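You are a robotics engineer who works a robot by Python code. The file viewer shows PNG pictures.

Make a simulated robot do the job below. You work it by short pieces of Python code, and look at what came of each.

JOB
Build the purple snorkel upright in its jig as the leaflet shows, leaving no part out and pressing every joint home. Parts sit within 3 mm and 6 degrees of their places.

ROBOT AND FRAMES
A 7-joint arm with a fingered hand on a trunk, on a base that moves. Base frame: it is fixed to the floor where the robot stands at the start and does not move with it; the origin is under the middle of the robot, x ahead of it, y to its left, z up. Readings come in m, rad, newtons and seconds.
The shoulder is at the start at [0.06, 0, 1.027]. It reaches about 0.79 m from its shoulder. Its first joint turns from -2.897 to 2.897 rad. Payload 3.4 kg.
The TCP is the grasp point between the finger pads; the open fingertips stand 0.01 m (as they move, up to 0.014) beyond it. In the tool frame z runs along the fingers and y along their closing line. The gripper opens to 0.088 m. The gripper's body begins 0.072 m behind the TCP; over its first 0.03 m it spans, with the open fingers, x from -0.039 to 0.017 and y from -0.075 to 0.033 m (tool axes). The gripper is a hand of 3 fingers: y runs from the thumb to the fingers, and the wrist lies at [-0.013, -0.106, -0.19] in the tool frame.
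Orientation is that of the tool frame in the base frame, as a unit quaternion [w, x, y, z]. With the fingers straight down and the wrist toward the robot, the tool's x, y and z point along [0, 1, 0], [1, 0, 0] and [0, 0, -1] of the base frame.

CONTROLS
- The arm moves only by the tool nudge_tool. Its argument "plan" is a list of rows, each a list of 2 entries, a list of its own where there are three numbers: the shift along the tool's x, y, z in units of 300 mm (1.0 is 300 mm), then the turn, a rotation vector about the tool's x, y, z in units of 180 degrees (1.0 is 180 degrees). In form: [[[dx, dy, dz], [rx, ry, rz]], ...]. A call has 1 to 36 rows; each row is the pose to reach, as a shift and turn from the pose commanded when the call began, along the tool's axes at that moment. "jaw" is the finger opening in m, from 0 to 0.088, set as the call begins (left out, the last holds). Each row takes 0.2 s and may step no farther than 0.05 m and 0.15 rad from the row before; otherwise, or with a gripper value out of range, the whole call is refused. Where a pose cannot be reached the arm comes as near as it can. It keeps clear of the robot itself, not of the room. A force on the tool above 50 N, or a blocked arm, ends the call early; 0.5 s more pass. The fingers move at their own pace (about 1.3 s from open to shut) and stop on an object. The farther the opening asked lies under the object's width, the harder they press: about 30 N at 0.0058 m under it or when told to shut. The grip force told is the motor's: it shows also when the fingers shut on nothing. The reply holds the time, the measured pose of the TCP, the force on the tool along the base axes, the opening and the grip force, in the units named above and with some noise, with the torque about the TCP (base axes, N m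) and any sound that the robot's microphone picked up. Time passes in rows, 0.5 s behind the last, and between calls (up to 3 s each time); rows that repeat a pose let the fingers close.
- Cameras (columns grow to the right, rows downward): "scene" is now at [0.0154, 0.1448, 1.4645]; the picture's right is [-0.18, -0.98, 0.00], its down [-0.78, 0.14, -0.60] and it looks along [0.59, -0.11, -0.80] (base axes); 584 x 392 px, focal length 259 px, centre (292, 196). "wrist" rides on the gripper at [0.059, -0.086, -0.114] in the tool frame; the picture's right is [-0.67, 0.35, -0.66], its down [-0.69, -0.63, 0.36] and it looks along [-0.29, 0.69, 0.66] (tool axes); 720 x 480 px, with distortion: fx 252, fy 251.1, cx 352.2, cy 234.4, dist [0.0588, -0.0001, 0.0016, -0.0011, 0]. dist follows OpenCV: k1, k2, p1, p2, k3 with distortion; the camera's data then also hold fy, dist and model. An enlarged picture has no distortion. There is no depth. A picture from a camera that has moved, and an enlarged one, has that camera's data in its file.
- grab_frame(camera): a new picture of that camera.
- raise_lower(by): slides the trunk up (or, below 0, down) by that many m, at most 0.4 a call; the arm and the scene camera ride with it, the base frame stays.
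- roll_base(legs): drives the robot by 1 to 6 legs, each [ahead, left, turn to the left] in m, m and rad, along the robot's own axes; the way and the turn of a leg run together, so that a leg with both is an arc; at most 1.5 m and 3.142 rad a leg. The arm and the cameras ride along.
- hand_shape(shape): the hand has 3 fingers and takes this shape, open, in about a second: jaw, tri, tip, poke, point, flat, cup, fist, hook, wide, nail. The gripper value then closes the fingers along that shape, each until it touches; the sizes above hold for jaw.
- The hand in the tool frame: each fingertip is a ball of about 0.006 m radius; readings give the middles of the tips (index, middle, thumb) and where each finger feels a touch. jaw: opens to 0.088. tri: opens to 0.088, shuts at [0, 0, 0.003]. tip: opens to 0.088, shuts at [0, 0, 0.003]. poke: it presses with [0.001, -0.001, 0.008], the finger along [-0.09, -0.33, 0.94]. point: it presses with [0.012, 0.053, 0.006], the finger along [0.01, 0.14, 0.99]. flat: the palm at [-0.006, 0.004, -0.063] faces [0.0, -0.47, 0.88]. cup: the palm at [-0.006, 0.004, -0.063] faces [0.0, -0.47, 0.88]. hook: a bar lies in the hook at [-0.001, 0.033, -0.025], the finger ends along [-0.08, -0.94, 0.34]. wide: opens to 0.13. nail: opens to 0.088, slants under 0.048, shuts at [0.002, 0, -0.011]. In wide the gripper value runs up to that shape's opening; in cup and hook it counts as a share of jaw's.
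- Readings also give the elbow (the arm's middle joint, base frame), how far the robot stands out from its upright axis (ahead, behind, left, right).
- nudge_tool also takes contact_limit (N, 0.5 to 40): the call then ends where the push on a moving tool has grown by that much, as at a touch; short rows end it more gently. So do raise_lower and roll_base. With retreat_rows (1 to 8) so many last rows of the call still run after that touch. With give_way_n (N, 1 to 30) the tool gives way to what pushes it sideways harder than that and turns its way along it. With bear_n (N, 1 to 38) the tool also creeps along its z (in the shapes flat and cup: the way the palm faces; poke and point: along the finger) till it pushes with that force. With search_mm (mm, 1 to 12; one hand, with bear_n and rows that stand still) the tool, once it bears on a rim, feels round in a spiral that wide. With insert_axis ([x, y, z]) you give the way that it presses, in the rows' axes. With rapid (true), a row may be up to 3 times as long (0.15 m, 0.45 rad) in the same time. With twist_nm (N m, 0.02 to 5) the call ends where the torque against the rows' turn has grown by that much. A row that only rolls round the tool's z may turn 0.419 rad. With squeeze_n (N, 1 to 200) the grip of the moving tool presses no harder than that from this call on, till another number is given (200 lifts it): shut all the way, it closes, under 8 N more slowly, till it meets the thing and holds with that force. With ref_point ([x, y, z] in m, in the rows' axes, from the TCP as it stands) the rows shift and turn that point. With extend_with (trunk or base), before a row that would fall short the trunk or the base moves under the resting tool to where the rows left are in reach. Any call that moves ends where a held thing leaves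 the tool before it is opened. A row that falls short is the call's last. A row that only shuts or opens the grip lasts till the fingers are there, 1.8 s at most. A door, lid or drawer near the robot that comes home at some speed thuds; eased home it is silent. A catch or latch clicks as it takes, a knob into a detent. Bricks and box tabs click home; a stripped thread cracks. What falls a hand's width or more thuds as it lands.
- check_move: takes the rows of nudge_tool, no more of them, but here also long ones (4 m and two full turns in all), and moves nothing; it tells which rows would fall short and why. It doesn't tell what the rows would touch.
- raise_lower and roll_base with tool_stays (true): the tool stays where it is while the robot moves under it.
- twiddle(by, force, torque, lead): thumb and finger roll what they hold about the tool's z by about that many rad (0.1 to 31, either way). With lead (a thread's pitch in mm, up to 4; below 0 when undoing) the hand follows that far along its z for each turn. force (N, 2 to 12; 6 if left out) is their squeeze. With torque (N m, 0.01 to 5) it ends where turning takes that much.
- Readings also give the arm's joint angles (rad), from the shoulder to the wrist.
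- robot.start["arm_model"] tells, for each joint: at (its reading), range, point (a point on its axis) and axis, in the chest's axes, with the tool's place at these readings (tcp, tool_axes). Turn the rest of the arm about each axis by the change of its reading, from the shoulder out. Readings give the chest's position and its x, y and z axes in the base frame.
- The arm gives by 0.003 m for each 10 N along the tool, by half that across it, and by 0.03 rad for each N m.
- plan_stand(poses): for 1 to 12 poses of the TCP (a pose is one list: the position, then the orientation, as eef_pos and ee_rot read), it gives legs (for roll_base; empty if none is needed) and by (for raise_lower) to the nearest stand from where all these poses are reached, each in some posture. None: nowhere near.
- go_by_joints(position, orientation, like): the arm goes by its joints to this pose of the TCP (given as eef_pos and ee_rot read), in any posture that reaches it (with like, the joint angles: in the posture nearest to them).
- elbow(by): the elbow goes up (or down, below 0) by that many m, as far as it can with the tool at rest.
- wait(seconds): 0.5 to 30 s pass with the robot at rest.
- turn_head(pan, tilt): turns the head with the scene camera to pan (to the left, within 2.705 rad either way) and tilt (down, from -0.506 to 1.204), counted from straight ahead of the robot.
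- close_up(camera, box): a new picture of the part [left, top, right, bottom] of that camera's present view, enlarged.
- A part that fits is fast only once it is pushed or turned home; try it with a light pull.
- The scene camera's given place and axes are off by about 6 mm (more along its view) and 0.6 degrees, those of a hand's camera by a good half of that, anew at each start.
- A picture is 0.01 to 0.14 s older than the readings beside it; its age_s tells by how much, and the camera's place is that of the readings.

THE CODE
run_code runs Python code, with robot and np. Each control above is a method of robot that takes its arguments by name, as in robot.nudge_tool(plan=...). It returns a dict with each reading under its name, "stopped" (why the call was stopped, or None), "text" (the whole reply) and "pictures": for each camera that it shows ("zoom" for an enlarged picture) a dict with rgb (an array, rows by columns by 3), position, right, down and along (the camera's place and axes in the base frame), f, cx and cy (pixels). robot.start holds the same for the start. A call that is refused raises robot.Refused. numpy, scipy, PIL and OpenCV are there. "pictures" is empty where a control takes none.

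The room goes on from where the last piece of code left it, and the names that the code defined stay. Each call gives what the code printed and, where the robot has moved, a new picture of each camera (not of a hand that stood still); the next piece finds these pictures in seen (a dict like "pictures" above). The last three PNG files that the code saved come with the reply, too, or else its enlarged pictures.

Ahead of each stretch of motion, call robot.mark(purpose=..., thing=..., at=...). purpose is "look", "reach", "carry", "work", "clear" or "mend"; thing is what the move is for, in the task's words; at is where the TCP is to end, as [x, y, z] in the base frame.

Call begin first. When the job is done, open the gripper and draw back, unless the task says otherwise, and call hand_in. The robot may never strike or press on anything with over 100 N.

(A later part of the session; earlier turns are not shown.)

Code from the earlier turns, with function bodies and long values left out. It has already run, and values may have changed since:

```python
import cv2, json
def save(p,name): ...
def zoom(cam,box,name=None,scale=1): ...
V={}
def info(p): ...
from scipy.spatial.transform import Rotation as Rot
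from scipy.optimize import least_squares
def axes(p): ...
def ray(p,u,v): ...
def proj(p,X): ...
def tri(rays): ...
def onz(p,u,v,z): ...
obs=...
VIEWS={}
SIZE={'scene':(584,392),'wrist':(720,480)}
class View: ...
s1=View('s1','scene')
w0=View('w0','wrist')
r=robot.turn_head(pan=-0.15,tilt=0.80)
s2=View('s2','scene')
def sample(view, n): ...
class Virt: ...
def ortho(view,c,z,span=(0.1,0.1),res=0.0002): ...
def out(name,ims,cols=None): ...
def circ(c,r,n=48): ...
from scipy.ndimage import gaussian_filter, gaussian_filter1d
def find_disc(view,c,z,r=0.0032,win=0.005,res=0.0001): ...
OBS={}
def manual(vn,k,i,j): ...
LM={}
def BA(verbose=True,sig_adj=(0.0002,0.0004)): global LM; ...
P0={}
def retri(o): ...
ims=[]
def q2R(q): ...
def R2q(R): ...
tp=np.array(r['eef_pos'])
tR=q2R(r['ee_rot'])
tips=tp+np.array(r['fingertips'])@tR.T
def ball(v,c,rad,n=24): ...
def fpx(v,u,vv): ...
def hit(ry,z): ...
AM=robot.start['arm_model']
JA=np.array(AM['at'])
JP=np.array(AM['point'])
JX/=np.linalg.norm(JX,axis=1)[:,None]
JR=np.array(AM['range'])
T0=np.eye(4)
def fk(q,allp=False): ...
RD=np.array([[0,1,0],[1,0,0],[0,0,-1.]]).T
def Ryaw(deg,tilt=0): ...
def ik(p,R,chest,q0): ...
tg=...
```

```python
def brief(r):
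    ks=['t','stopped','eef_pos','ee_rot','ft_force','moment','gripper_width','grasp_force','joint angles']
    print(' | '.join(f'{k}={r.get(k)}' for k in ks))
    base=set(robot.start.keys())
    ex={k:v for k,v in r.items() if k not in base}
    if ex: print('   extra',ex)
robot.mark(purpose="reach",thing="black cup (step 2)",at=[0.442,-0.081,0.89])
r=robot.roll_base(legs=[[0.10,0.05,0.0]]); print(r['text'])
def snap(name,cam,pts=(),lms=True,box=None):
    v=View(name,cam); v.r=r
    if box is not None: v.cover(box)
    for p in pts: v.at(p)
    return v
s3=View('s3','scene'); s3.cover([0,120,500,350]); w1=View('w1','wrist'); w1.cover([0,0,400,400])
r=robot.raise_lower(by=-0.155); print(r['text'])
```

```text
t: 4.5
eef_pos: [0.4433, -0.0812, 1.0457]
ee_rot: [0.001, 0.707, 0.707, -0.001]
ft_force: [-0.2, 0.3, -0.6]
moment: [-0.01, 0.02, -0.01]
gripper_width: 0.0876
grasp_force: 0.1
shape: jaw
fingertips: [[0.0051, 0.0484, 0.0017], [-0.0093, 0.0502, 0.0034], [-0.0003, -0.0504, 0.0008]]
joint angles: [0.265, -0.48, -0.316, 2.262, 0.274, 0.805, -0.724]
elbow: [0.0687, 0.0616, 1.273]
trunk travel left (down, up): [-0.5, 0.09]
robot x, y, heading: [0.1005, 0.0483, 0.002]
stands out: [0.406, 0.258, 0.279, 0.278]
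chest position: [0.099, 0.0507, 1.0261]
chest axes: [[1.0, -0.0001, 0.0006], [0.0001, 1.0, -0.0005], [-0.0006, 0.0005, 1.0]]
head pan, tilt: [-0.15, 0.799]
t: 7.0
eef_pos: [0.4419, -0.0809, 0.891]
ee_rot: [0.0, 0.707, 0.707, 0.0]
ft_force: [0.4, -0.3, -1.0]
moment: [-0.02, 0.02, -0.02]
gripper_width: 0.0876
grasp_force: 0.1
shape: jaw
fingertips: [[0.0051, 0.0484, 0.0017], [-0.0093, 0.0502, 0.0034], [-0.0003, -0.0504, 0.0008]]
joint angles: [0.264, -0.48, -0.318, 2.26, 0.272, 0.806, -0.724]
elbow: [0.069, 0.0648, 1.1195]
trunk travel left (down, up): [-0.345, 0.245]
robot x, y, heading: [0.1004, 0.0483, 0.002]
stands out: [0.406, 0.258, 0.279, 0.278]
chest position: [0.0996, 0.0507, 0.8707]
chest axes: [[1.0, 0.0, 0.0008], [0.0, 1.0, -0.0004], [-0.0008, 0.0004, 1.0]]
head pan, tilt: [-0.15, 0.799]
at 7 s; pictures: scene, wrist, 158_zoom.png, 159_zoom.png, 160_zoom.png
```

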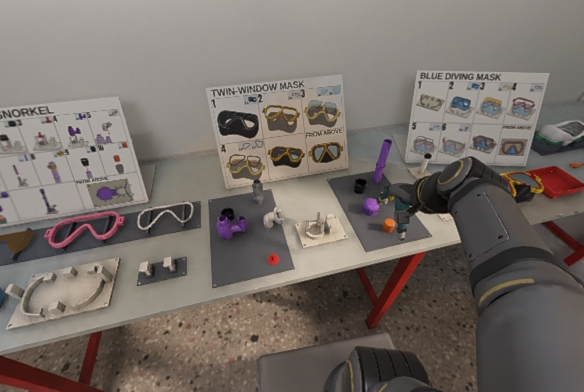

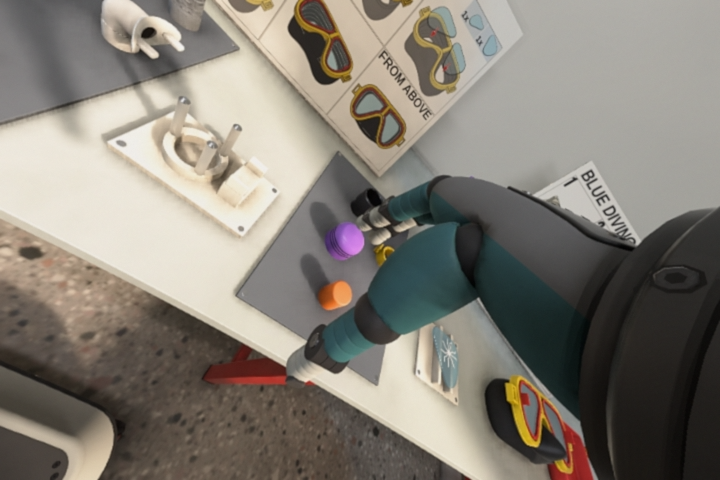

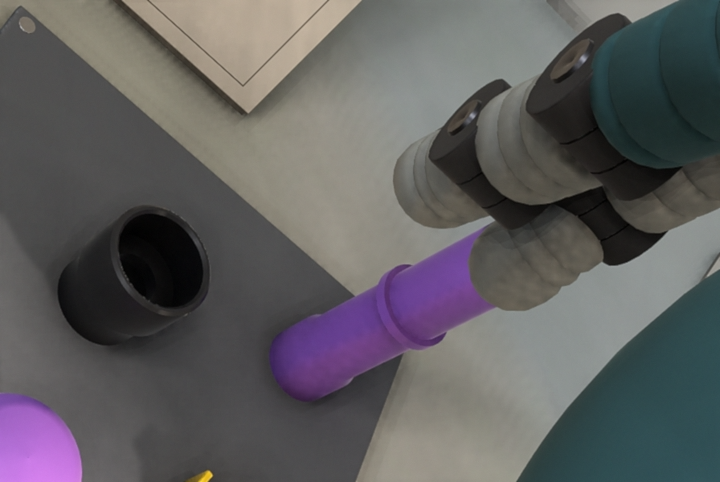

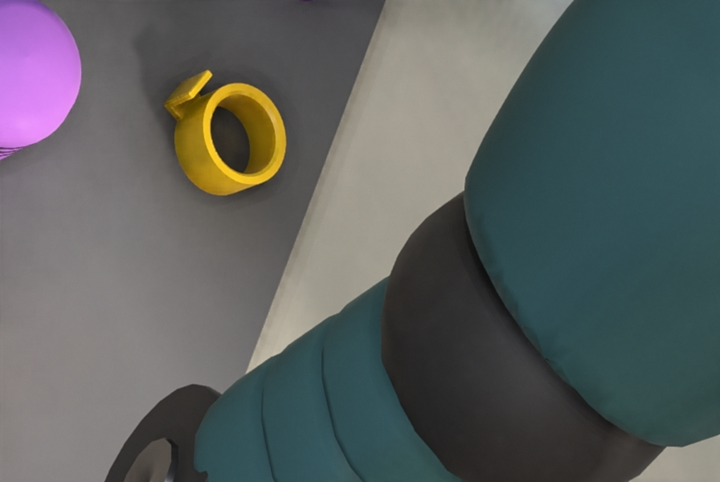

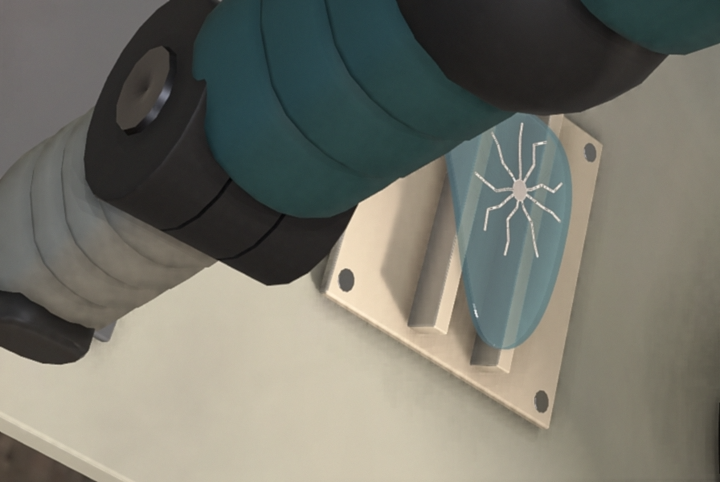

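```python
s4=View('s4','scene'); s4.cover([0,130,460,340]); w2=View('w2','wrist'); w2.cover([60,0,480,420])
LM1={}
def guessLM():
    for (vn,k),n in OBS.items():
        if k not in LM:
            o,d=VIEWS[vn].ray(n); z=LM['jFL'][2]; LM1[k]=o+d*(z-o[2])/d[2]
guessLM()
PEND={}
def detect(vs,win=0.003,keys=None,name='a.png',grab=False):
    ims=[]; PEND.clear()
    for v in vs:
        for k,X in {**LM1,**LM}.items():
            if keys and not any(k.startswith(q) for q in keys): continue
            p,R=v.pose()
            if (X-p)@R[:,2]<0.03: continue
            n=v.norm(X)
            if np.abs(n).max()>1.6: continue
            u,w=v.n2full(n)[0]; W,H=SIZE[v.cam]
            if not(6<u<W-6 and 6<w<H-6): continue
            if grab: v.at(X)
            pin=k.startswith('pin')
            P,rr,sc,vis=find_disc(v,X,X[2],r=0.0038 if pin else 0.0031,win=win)
            i=len(PEND); PEND[i]=(v.name,k,v.norm(P)[0],np.linalg.norm(P-X),rr,sc)
            vis=cv2.resize(vis,(130,130)); cv2.putText(vis,f'{i} {v.name} {k}',(2,12),0,0.42,(255,255,0),1); cv2.putText(vis,f'{rr*1000:.1f} d{np.linalg.norm(P-X)*1000:.1f}',(2,125),0,0.42,(255,255,0),1); ims.append(vis)
    if ims: out(name,ims,min(12,len(ims)))
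def accept(bad=(),only=None):
    for i,(vn,k,n,d,rr,sc) in PEND.items():
        if i in bad or (only is not None and i not in only): continue
        OBS[(vn,k)]=n
detect([s3,w1,s4,w2],win=0.004)
```

```text
at 7 s; pictures: a.png
```

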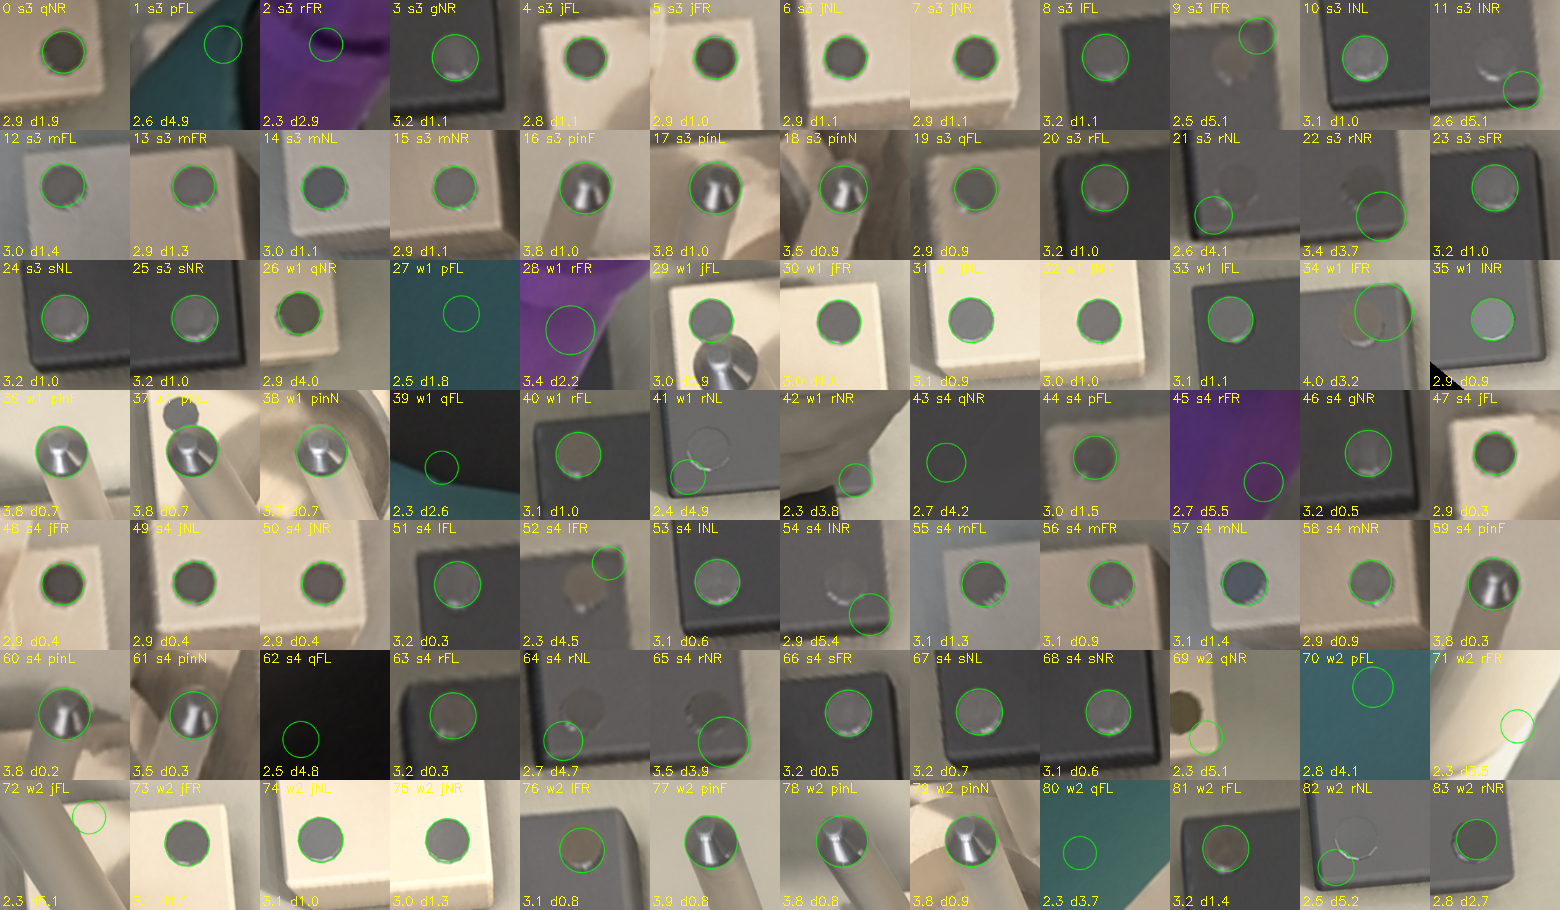

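```python
accept(bad=[1,2,9,11,21,22,27,28,34,39,41,42,43,45,52,54,62,64,65,69,70,71,72,80,82,83])
BA(sig_adj=(0.0004,0.0006))
```

```text
cost 31.2 n 176
scene [ 1.6778  0.1749 -7.3123 12.5184 12.296   8.9711] sd [0.8 2.1 2.2 0.8 2.1 2.1]
wrist [-0.2115 -1.8222  2.4251  1.4731 -6.0426  3.2899] sd [2.1 1.5 2.1 2.  1.3 2. ]
{'jig': np.float64(0.7619), 'mat': np.float64(0.7578), 'mj': np.float64(0.7615), 'pin': np.float64(0.8152), 'qj': np.float64(0.7573)}
jFL [0.5581 0.104  0.7619] [1.4 1.7 3.1]
jFR [ 0.568  -0.0073  0.7619] [1.4 1.7 3.1]
jNL [0.4904 0.0979 0.7619] [1.3 1.5 3.1]
jNR [ 0.5004 -0.0134  0.7619] [1.3 1.6 3.1]
pinF [0.5463 0.051  0.8152] [1.4 1.7 3. ]
pinL [0.5254 0.0855 0.8151] [1.3 1.6 3. ]
pinN [0.5109 0.0478 0.8151] [1.3 1.6 3. ]
worst [(('s1', 'lFR'), [0.11, 0.45]), (('s1', 'lNR'), [0.31, 0.33]), (('w0', 'lFR'), [-0.45, -0.02]), (('s2', 'rNL'), [0.04, 0.37]), (('s2', 'lFR'), [0.19, 0.27]), (('s1', 'rNL'), [-0.25, 0.07])]
s1 [-0.02 -0.08 -0.07  0.23  0.   -0.14]
s2 [ 0.22  0.    0.17  0.05 -0.02  0.02]
s3 [-0.07  0.11 -0.05 -0.09  0.09  0.04]
s4 [-0.11 -0.04 -0.07 -0.13 -0.02  0.13]
w0 [-0.31 -0.26  0.47  0.28 -0.84  0.36]
w1 [ 0.39 -0.33 -0.51 -0.25  0.07 -0.55]
w2 [-0.07  0.7   0.05 -0.    0.61  0.21]
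at 7 s; pictures: none, as the robot has not moved
```

```python
from scipy.ndimage import map_coordinates
for k,o in obs.items(): P0[k]=retri(o)[0]; print(k,P0[k])
ims=[]
for c,sp,vs in [(P0['cuptop']-[0,0,.01],0.06,(s3,s4,w1)),(P0['valvetop']-[0,0,.01],0.05,(s3,s4,w0)),((0.572,0.18,0.785),0.09,(s3,s4,w1)),(P0['flextop']-[0,0,.035],0.1,(s3,s4,w1))]:
    for v in vs: ims.append(Virt(v,c,sp,(390,390)).show(gamma=0.7,grid=50))
out('a.png',ims,3)
ims=[]
for c,sp,vs in [(P0['toptop']-[0,0,.02],0.07,(s4,w1,w2)),(P0['ringtop']-[0,0,.01],0.06,(s4,w1,w0)),(P0['floattop']-[0,0,.015],0.05,(s4,w1,w2)),((0.575,-0.108,0.78),0.07,(s4,w1,w2))]:
    for v in vs: ims.append(Virt(v,c,sp,(390,390)).show(gamma=0.7,grid=50))
out('b.png',ims,3)
out('c.png',[Virt(v,P0['tubetop']-[0,0,.075],0.07,(390,900)).show(gamma=0.7,grid=50) for v in (s2,s3,s4,w0)])
```

```text
jsNL [0.4906 0.0981 0.7618]
jsFR [ 0.5678 -0.0071  0.7625]
jsNR [ 0.5003 -0.0131  0.7624]
pinL [0.5254 0.0859 0.815 ]
pinF [0.5459 0.0511 0.8156]
pinN [0.5112 0.0481 0.8149]
mlNR [0.4365 0.1404 0.757 ]
mlFR [0.7156 0.1653 0.7549]
mrFL [ 0.7326 -0.0335  0.7563]
mrNL [ 0.4544 -0.0585  0.7574]
flextop [0.6716 0.2018 0.8361]
smalltop [0.5613 0.2507 0.8148]
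cuptop [0.6217 0.2935 0.7787]
valvetop [0.4639 0.1828 0.7781]
tubetop [ 0.7041 -0.1858  0.9079]
toptop [ 0.6617 -0.1116  0.7981]
ringtop [ 0.6205 -0.1902  0.7773]
floattop [ 0.5054 -0.1357  0.7889]
at 7 s; pictures: a.png, b.png, c.png
```

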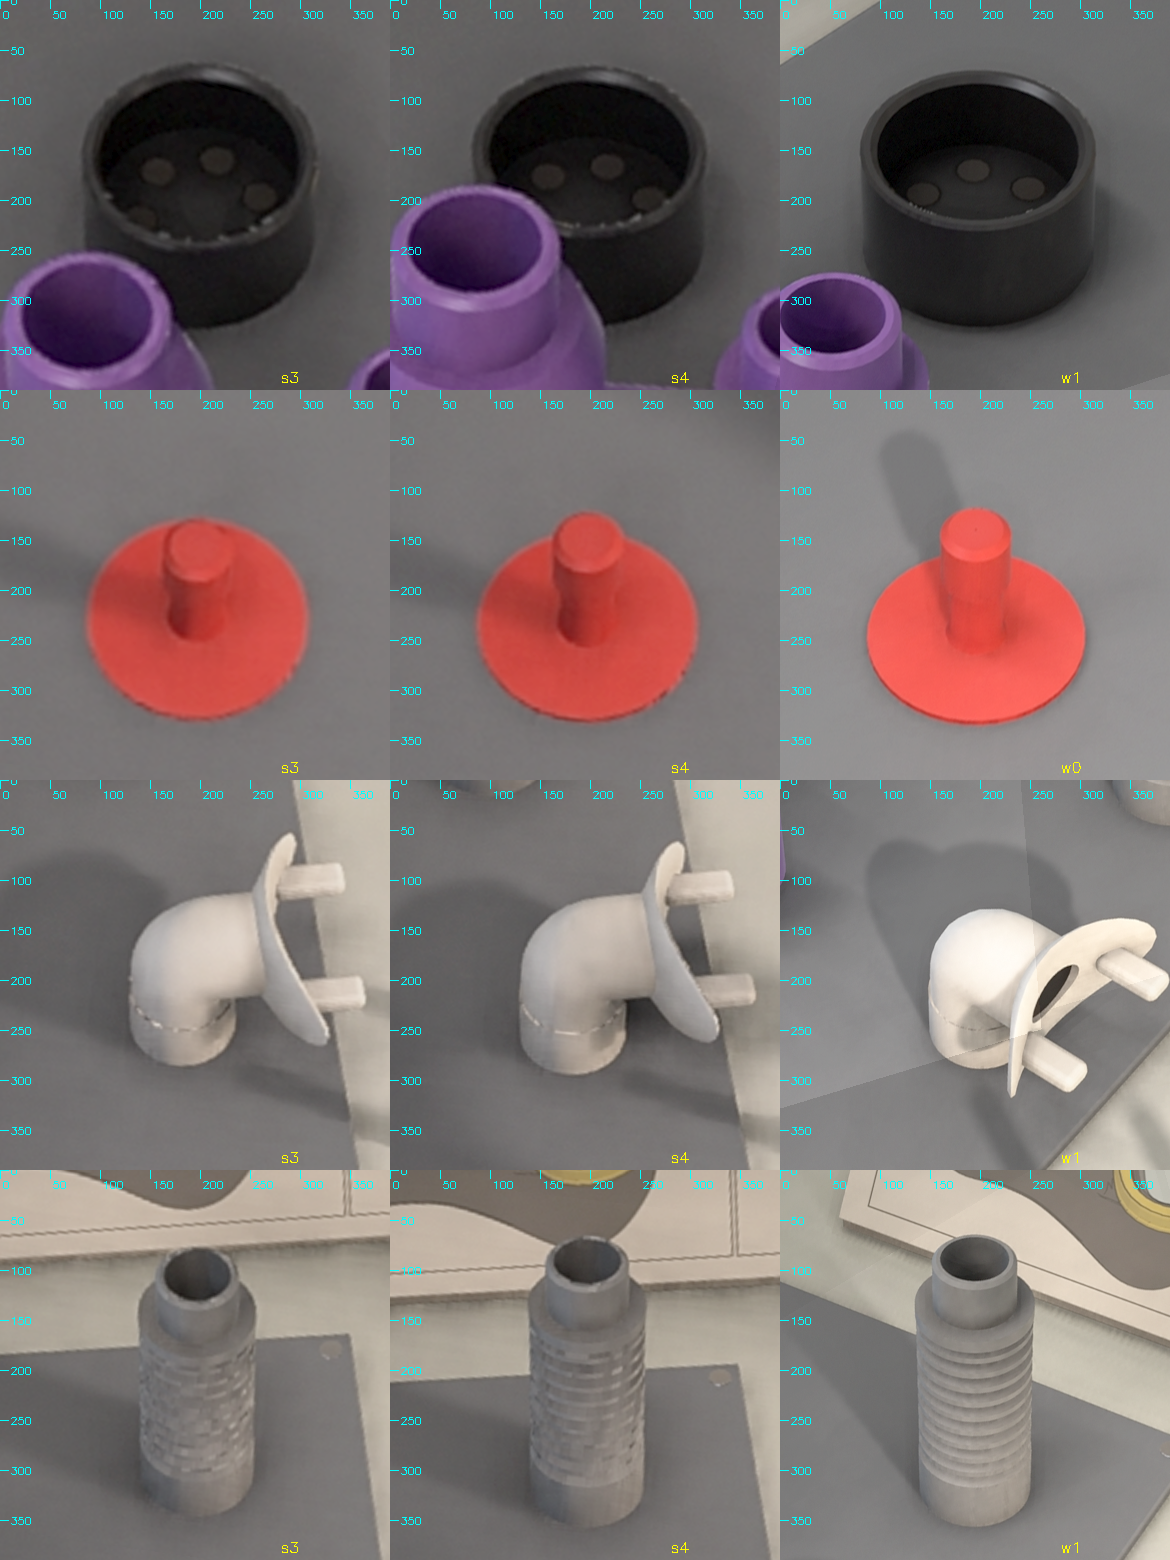

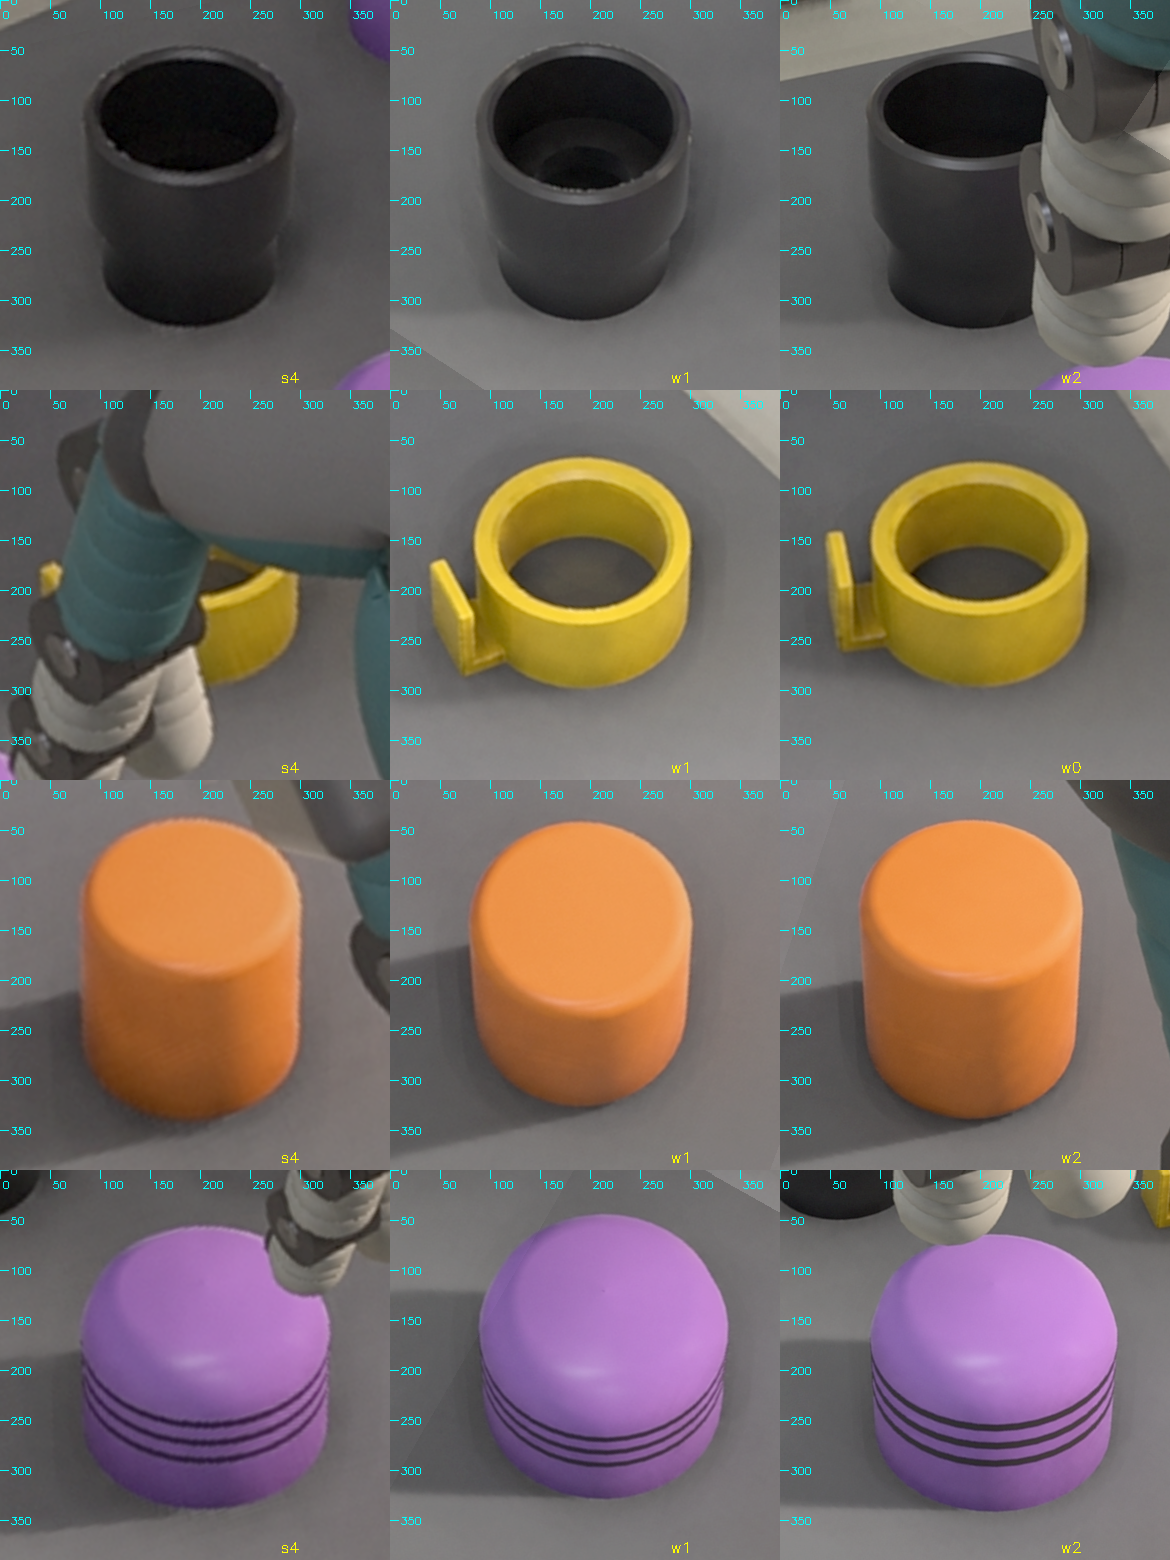

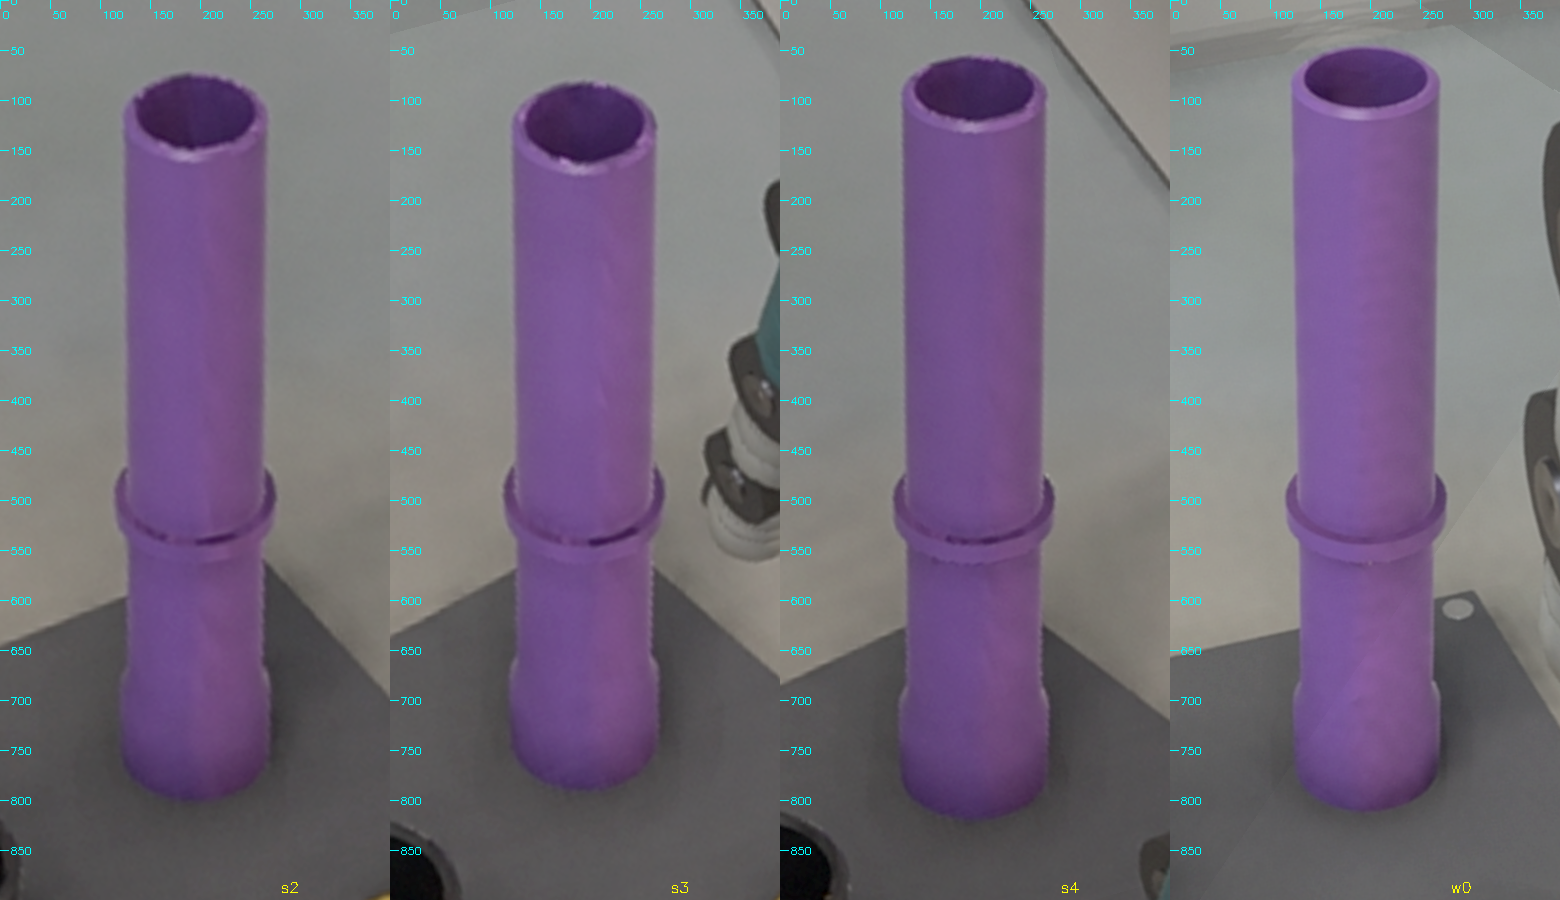

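```python
from scipy.spatial.transform import Slerp
LOG=[]
def cur():
    return np.array(r['eef_pos'],float),q2R(r['ee_rot'])
def path(wps,vmax=0.035,wmax=0.12,round_=0.03,start=None,nmin=2):
    p0,R0=start or cur()
    P=[p0]+[np.array(w[0],float) for w in wps]; Rs=[R0]
    for w in wps: Rs.append(w[1] if w[1] is not None else Rs[-1])
    seg=[max(np.linalg.norm(P[i+1]-P[i])/vmax,Rot.from_matrix(Rs[i].T@Rs[i+1]).magnitude()/wmax,1e-3) for i in range(len(P)-1)]
    S=np.r_[0,np.cumsum(seg)]; sl=Slerp(S,Rot.from_matrix(np.array(Rs)))
    n=max(nmin,int(np.ceil(S[-1]*1.25+1))); t=np.linspace(0,1,n+1)[1:]
    tt=np.linspace(0,1,400); vel=np.minimum(1,np.minimum(tt,1-tt)/0.2+0.02); s=np.cumsum(vel); s=(s-s[0])/(s[-1]-s[0]); ss=np.interp(t,tt,s)*S[-1]
    P=np.array(P); lin=lambda x: np.array([np.interp(x,S,P[:,k]) for k in range(3)])
    o=[]
    for x in ss:
        h=min(round_/vmax,x,S[-1]-x); xs=np.linspace(x-h,x+h,9)
        o.append((np.mean([lin(y) for y in xs],0),sl(min(x,S[-1])).as_matrix()))
    return o
def rows(poses,start=None):
    p0,R0=start or cur()
    return [[(R0.T@(p-p0)/0.3).tolist(),(Rot.from_matrix(R0.T@R).as_rotvec()/np.pi).tolist()] for p,R in poses]
def run(plan,**kw):
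    global r
    r=robot.nudge_tool(plan=plan,**kw); LOG.append({k:v for k,v in r.items() if k!='pictures'}); brief(r); return r
def go(wps,vmax=0.035,wmax=0.12,round_=0.03,hold=0,check=False,**kw):
    ps=path(wps,vmax,wmax,round_); ps+= [ps[-1]]*hold; pl=rows(ps)
    if check:
        print(len(pl),robot.check_move(plan=pl)['text']); return
    run(pl,**kw); p,R=cur(); print('   err mm',np.round((p-ps[-1][0])*1000,1),'mrad',np.round(Rot.from_matrix(R@ps[-1][1].T).as_rotvec()*1000,1))
go([((0.535,0.085,0.89),Ryaw(45)),((0.62,0.2935,0.88),Ryaw(90))],check=True)
robot.mark(purpose="reach",thing="black cup (step 2)",at=[0.6217,0.2935,0.774])
go([((0.535,0.085,0.89),Ryaw(45))],jaw=0.056)
print(r['fingertips'])
```

```text
18 every row is in reach
fingertips at the last pose, as now bent (base frame): [[0.616, 0.343, 0.878], [0.63, 0.344, 0.877], [0.621, 0.244, 0.879]]
t=9.5 | stopped=None | eef_pos=[0.5363, 0.085, 0.8893] | ee_rot=[0.0, 0.384, 0.924, -0.002] | ft_force=[-0.9, 0.6, -0.6] | moment=[-0.02, -0.02, -0.01] | gripper_width=0.0588 | grasp_force=0.1 | joint angles=[-0.147, -0.11, -0.281, 1.962, 0.585, 0.956, -1.189]
   extra {"joints allow a turn about the tool's z of": [3.142, -1.745]}
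   err mm [ 1.3  0.  -0.7] mrad [-3.7  1.5 -2.3]
[[0.0055, 0.032, 0.0038], [-0.0085, 0.0343, 0.0036], [-0.0007, -0.0352, 0.0027]]
at 10 s; pictures: scene, wrist
```

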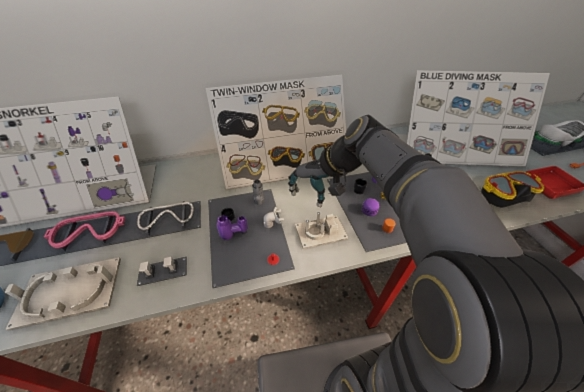

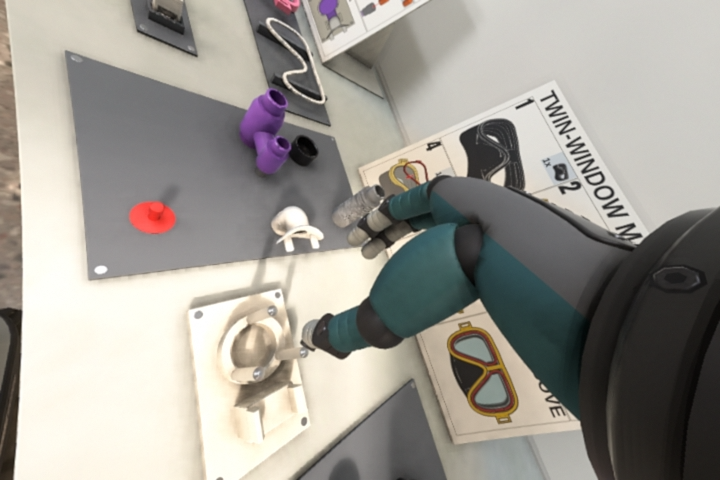

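```python
w3=View('w3','wrist'); w3.r=r; w3.cover([50,10,420,480]); s5=View('s5','scene'); s5.r=r; s5.cover([205,140,400,260])
detect([w3,s5],win=0.004,keys=['j','pin','l','r','s','g'])
p,R=cur()
out('b.png',[Virt(s5,p+[0,0,0.04],0.16,(780,780)).show([ball(s5,t,0.006) for t in p+np.array(r['fingertips'])@R.T],gamma=0.6,grid=50),Virt(w3,p+[0,0,0.02],0.16,(780,780)).show([ball(w3,t,0.006) for t in p+np.array(r['fingertips'])@R.T],gamma=0.7,grid=50)])
```

```text
at 10 s; pictures: a.png, b.png
```

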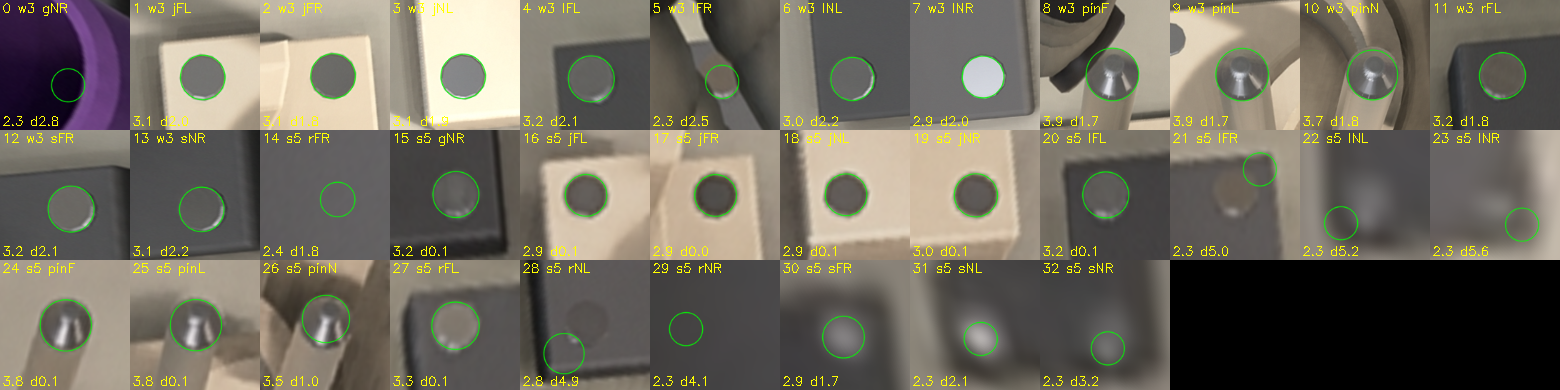

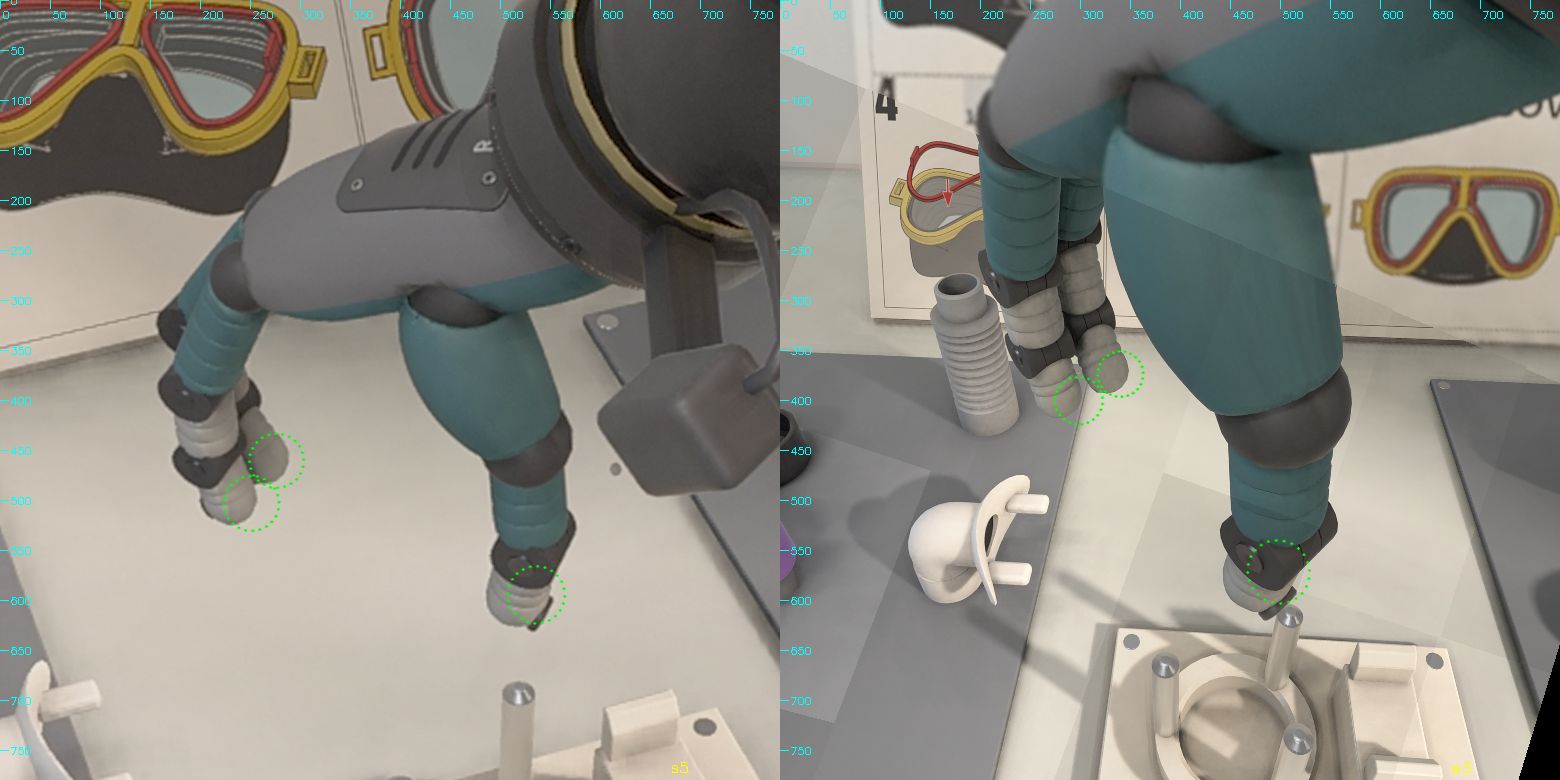

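```python
accept(only=[1,2,3,4,6,7,8,9,10,11,12,13,15,16,17,18,19,20,24,25,27])
BA(sig_adj=(0.0004,0.0006))
p,R=cur()
rr_=robot.grab_frame(camera='wrist'); print({k:v for k,v in rr_.items() if k!='pictures'})
print((w3.p0-p)@R, R.T@w3.R0)
out('b.png',[Virt(s5,p+[0,0,0.01],0.11,(780,520)).show([ball(s5,t,0.006) for t in p+np.array(r['fingertips'])@R.T],gamma=0.6,grid=50),Virt(w3,p+[0,0,0.0],0.11,(780,520)).show([ball(w3,t,0.006) for t in p+np.array(r['fingertips'])@R.T],gamma=0.7,grid=50)])
```

```text
cost 37.2 n 218
scene [ 2.4506 -0.6386 -7.2861 12.2885 14.5617 10.3082] sd [0.6 2.1 2.1 0.6 1.7 1.8]
wrist [ 1.3955 -0.9078  2.5425 -0.4667 -4.9498  4.8135] sd [1.9 1.3 2.  1.6 1.1 1.8]
{'jig': np.float64(0.7626), 'mat': np.float64(0.7585), 'mj': np.float64(0.7621), 'pin': np.float64(0.8158), 'qj': np.float64(0.758)}
jFL [0.5582 0.1015 0.7626] [0.8 1.1 3. ]
jFR [ 0.5679 -0.0098  0.7626] [0.9 1.1 3. ]
jNL [0.4906 0.0956 0.7626] [0.7 0.9 3. ]
jNR [ 0.5003 -0.0157  0.7626] [0.8 1.  3. ]
pinF [0.5464 0.0486 0.8158] [0.8 1.1 2.9]
pinL [0.5256 0.0832 0.8158] [0.8 1.  2.9]
pinN [0.5109 0.0455 0.8158] [0.8 1.  2.9]
worst [(('s1', 'lFR'), [0.17, 0.44]), (('s1', 'lNR'), [0.32, 0.32]), (('w0', 'lFR'), [-0.42, 0.01]), (('s2', 'rNL'), [0.04, 0.38]), (('s2', 'lFR'), [0.23, 0.24]), (('s1', 'rNL'), [-0.27, 0.09])]
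s2 [ 0.05 -0.02  0.17  0.14 -0.07  0.05]
s3 [-0.03  0.05  0.09  0.01  0.06  0.  ]
s4 [ 0.02 -0.13 -0.02 -0.03 -0.02  0.14]
s5 [-0.04 -0.05 -0.01  0.13  0.11 -0.1 ]
w0 [-0.42 -0.26  0.21  0.32 -1.06  0.2 ]
w1 [ 0.5  -0.25 -0.59 -0.17 -0.22 -0.89]
w2 [-0.03  0.88 -0.06  0.07  0.53  0.15]
w3 [ 0.01 -0.12  0.39 -0.22  0.51  0.46]
{'stopped': None, 'text': 'taken', 'taken': ''}
[ 0.0599 -0.0871 -0.1143] [[-0.6705 -0.6862 -0.2823]
 [ 0.3511 -0.6285  0.694 ]
 [-0.6536  0.3662  0.6623]]
at 10 s; pictures: b.png
```

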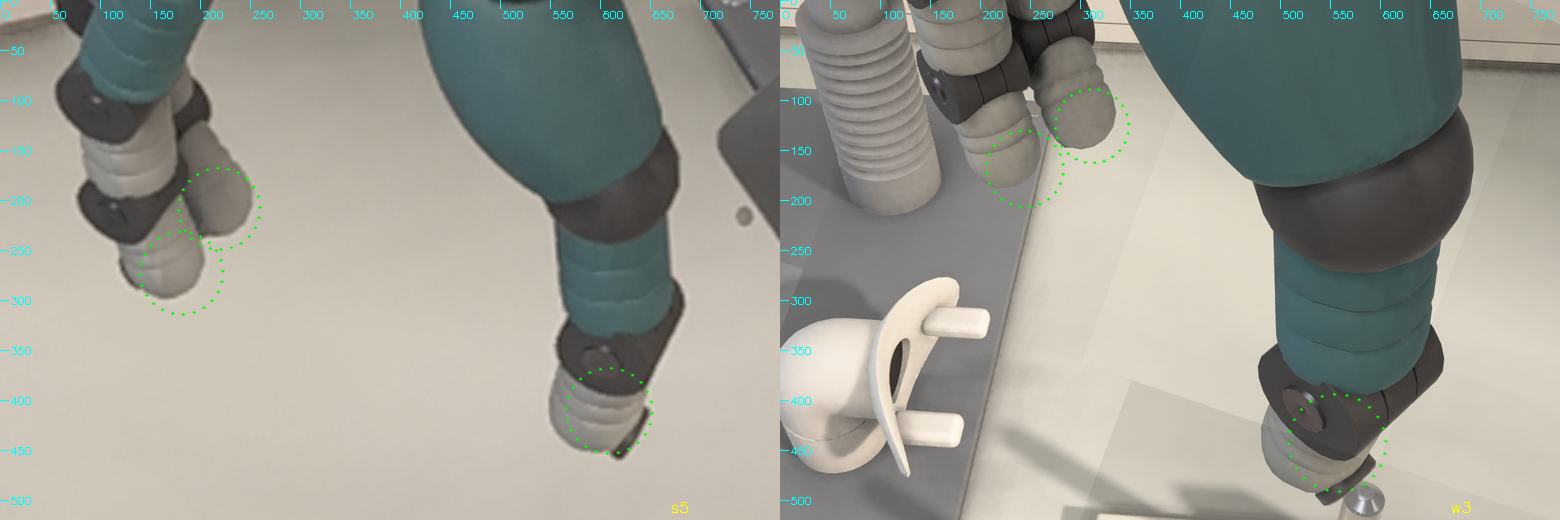

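```python
for k,o in obs.items(): P0[k]=retri(o)[0]
c=P0['cuptop']; print(c)
go([((0.612,0.262,0.885),Ryaw(76)),((c[0],c[1],0.865),Ryaw(80)),((c[0],c[1],0.815),Ryaw(80))],round_=0.02)
print(r['fingertips'])
w4=View('w4','wrist'); w4.r=r; w4.cover([30,10,480,480]); s6=View('s6','scene'); s6.r=r; s6.cover([195,165,290,240])
detect([w4],win=0.004,keys=['j','pin','l','s','g','m'])
p,R=cur()
out('b.png',[Virt(v,p+[0,0,-0.015],0.12,(780,700)).show([ball(v,t,0.006) for t in p+np.array(r['fingertips'])@R.T],gamma=0.6,grid=50) for v in (s6,w4)])
```

```text
[0.6222 0.2908 0.7794]
t=13.0 | stopped=None | eef_pos=[0.6218, 0.2917, 0.817] | ee_rot=[0.002, 0.089, 0.996, 0.0] | ft_force=[0.5, -0.7, -0.1] | moment=[-0.02, -0.01, -0.03] | gripper_width=0.0588 | grasp_force=0.0 | joint angles=[-0.311, 0.565, -0.031, 1.328, 0.695, 1.038, -1.41]
   extra {"joints allow a turn about the tool's z of": [2.793, -0.698]}
   err mm [-0.4  0.9  2. ] mrad [-0.3 -4.  -3.7]
[[0.0055, 0.032, 0.0038], [-0.0085, 0.0343, 0.0036], [-0.0007, -0.0352, 0.0027]]
at 13 s; pictures: scene, wrist, a.png, b.png
```

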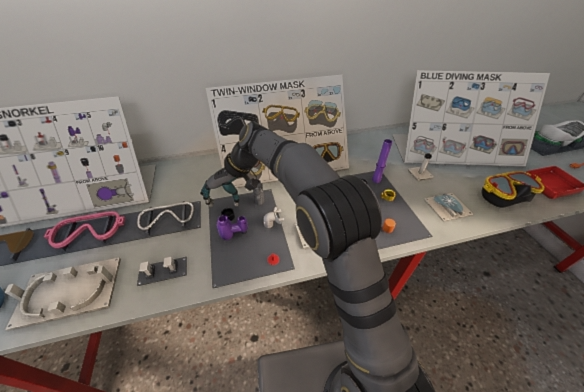

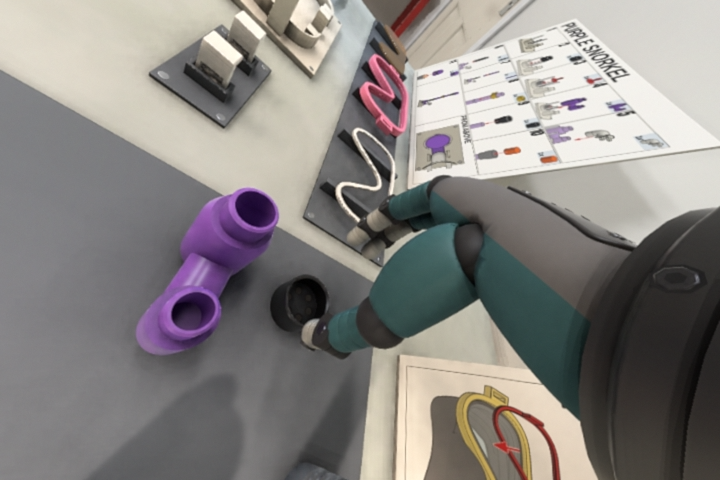

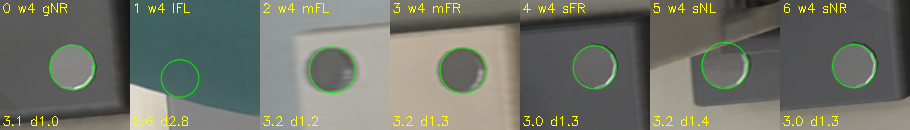

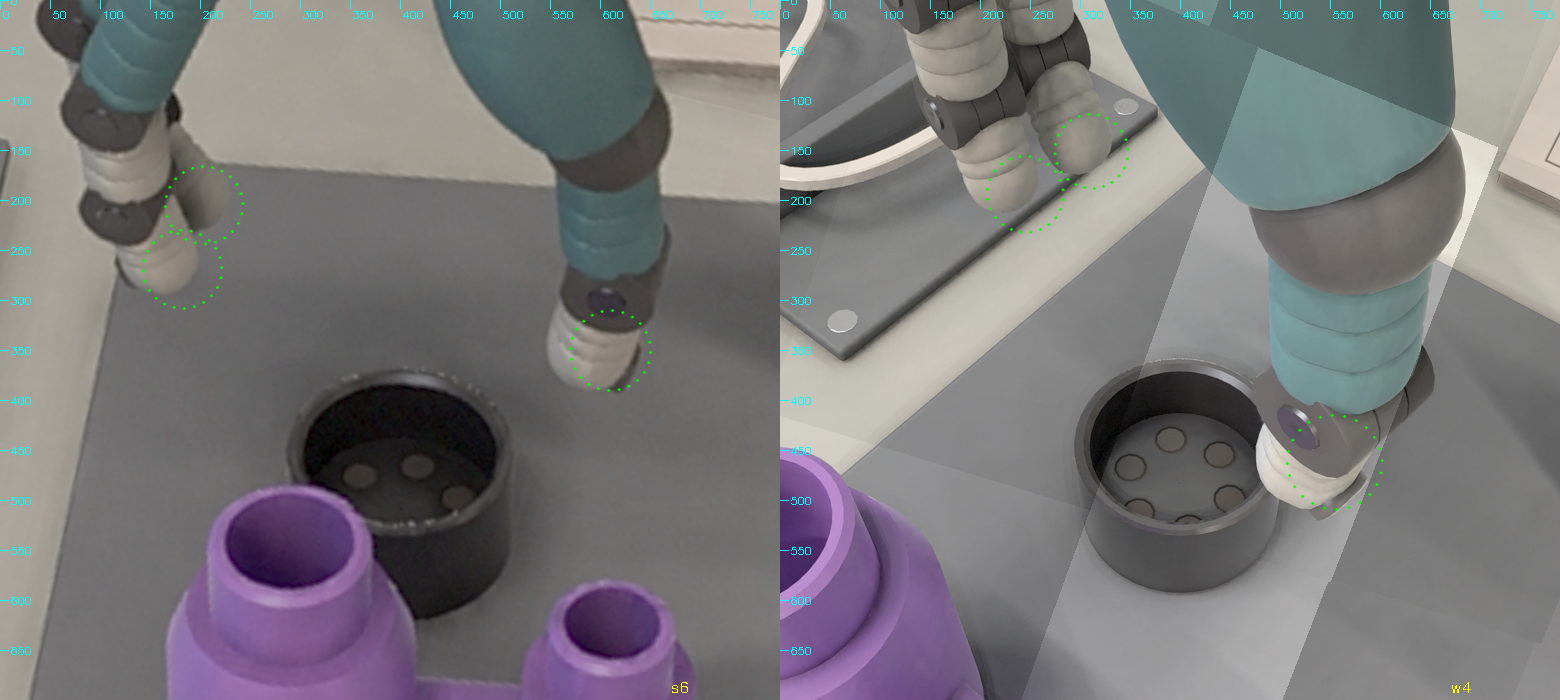

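```python
accept(only=[0,4,6])
def rim(v,c,rad,sign=+1,win=0.0015,res=0.0001,arc=None,it=3,z=None):
    # horizontal circle edge; sign +1: brighter outside, -1: darker outside, 0: any colour edge
    c=np.array(c,float); S=2*(rad+win+0.004); im,X=ortho(v,c,c[2],(S,S),res); H,W=im.shape[:2]
    g=gaussian_filter(np.log(im.astype(float)+8),(1.2,1.2,0)); cx,cy,rr=W/2,H/2,rad/res; w=win/res
    a=np.linspace(0,2*np.pi,120,endpoint=False)
    for k in range(it):
        t=np.arange(-w,w+.1,0.5); uu=cx+np.outer(np.cos(a),rr+t); vv=cy+np.outer(np.sin(a),rr+t)
        pr=np.stack([map_coordinates(g[...,ch],[vv,uu],order=1) for ch in range(3)],-1); d=np.gradient(pr,axis=1)
        s=np.linalg.norm(d,axis=2) if sign==0 else sign*d.mean(2)
        j=s.argmax(1); st=s.max(1); pu=uu[np.arange(len(a)),j]; pv=vv[np.arange(len(a)),j]; ok=(st>0.25*np.median(st))&(j>0)&(j<len(t)-1)
        f=lambda x:(np.hypot(pu[ok]-x[0],pv[ok]-x[1])-x[2]); sol=least_squares(f,[cx,cy,rr],loss='cauchy',f_scale=1.5); cx,cy,rr=sol.x; w=max(w*0.6,5)
    P=np.array([c[0]-(cy-H/2)*res,c[1]-(cx-W/2)*res,c[2]]); inl=np.mean(np.abs(sol.fun)<2.5)*ok.mean()
    vis=np.ascontiguousarray((255*(im/255.)**0.6).astype(np.uint8))
    for x,y in zip(pu[ok],pv[ok]): cv2.circle(vis,(int(x),int(y)),1,(255,0,0),-1)
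    cv2.circle(vis,(int(cx*16),int(cy*16)),int(rr*16),(0,255,0),1,cv2.LINE_AA,4)
    return P,rr*res,inl,vis
def detect_rims(lst,name='a.png',win=0.002):
    PEND.clear(); ims=[]
    for k,X,rad,sign,vs in lst:
        for v in vs:
            P,rr,inl,vis=rim(v,X,rad,sign,win); i=len(PEND); PEND[i]=(v.name,k,v.norm(P)[0],np.linalg.norm(P-X),rr,inl)
            vis=cv2.resize(vis,(195,195),interpolation=cv2.INTER_AREA); cv2.putText(vis,f'{i} {v.name} {k}',(2,12),0,0.45,(255,255,0),1); cv2.putText(vis,f'r{rr*1000:.1f} d{np.linalg.norm(P-X)*1000:.1f} i{inl:.2f}',(2,190),0,0.45,(255,255,0),1); ims.append(vis)
    out(name,ims,min(8,len(ims)))
vb=Virt(s6,p+[0,0,-0.015],0.12,(780,700))
Bt=tri([fpx(w4,255,211),fpx(w3,275,99),vb.ray(290,541)]); print(Bt); Bt=Bt[0]
detect_rims([('Btop',Bt,0.0095,1,[s1,s2,s3,s4,w1,w3,w4]),('Stop',P0['smalltop'],0.007,1,[s1,s2,s3,s4,w0,w1,w3,w4]),('Ftop',P0['flextop'],0.009,1,[s1,s2,s3,s4,w0,w1,w3]),('Ctop',P0['cuptop'],0.0178,1,[s1,s2,s3,s4,w0,w1,w3,w4])])
```

```text
(array([0.557 , 0.2934, 0.826 ]), [np.float64(0.0006748371498557563), np.float64(0.0015511898141909667), np.float64(0.001565038750612561)])
at 13 s; pictures: a.png
```

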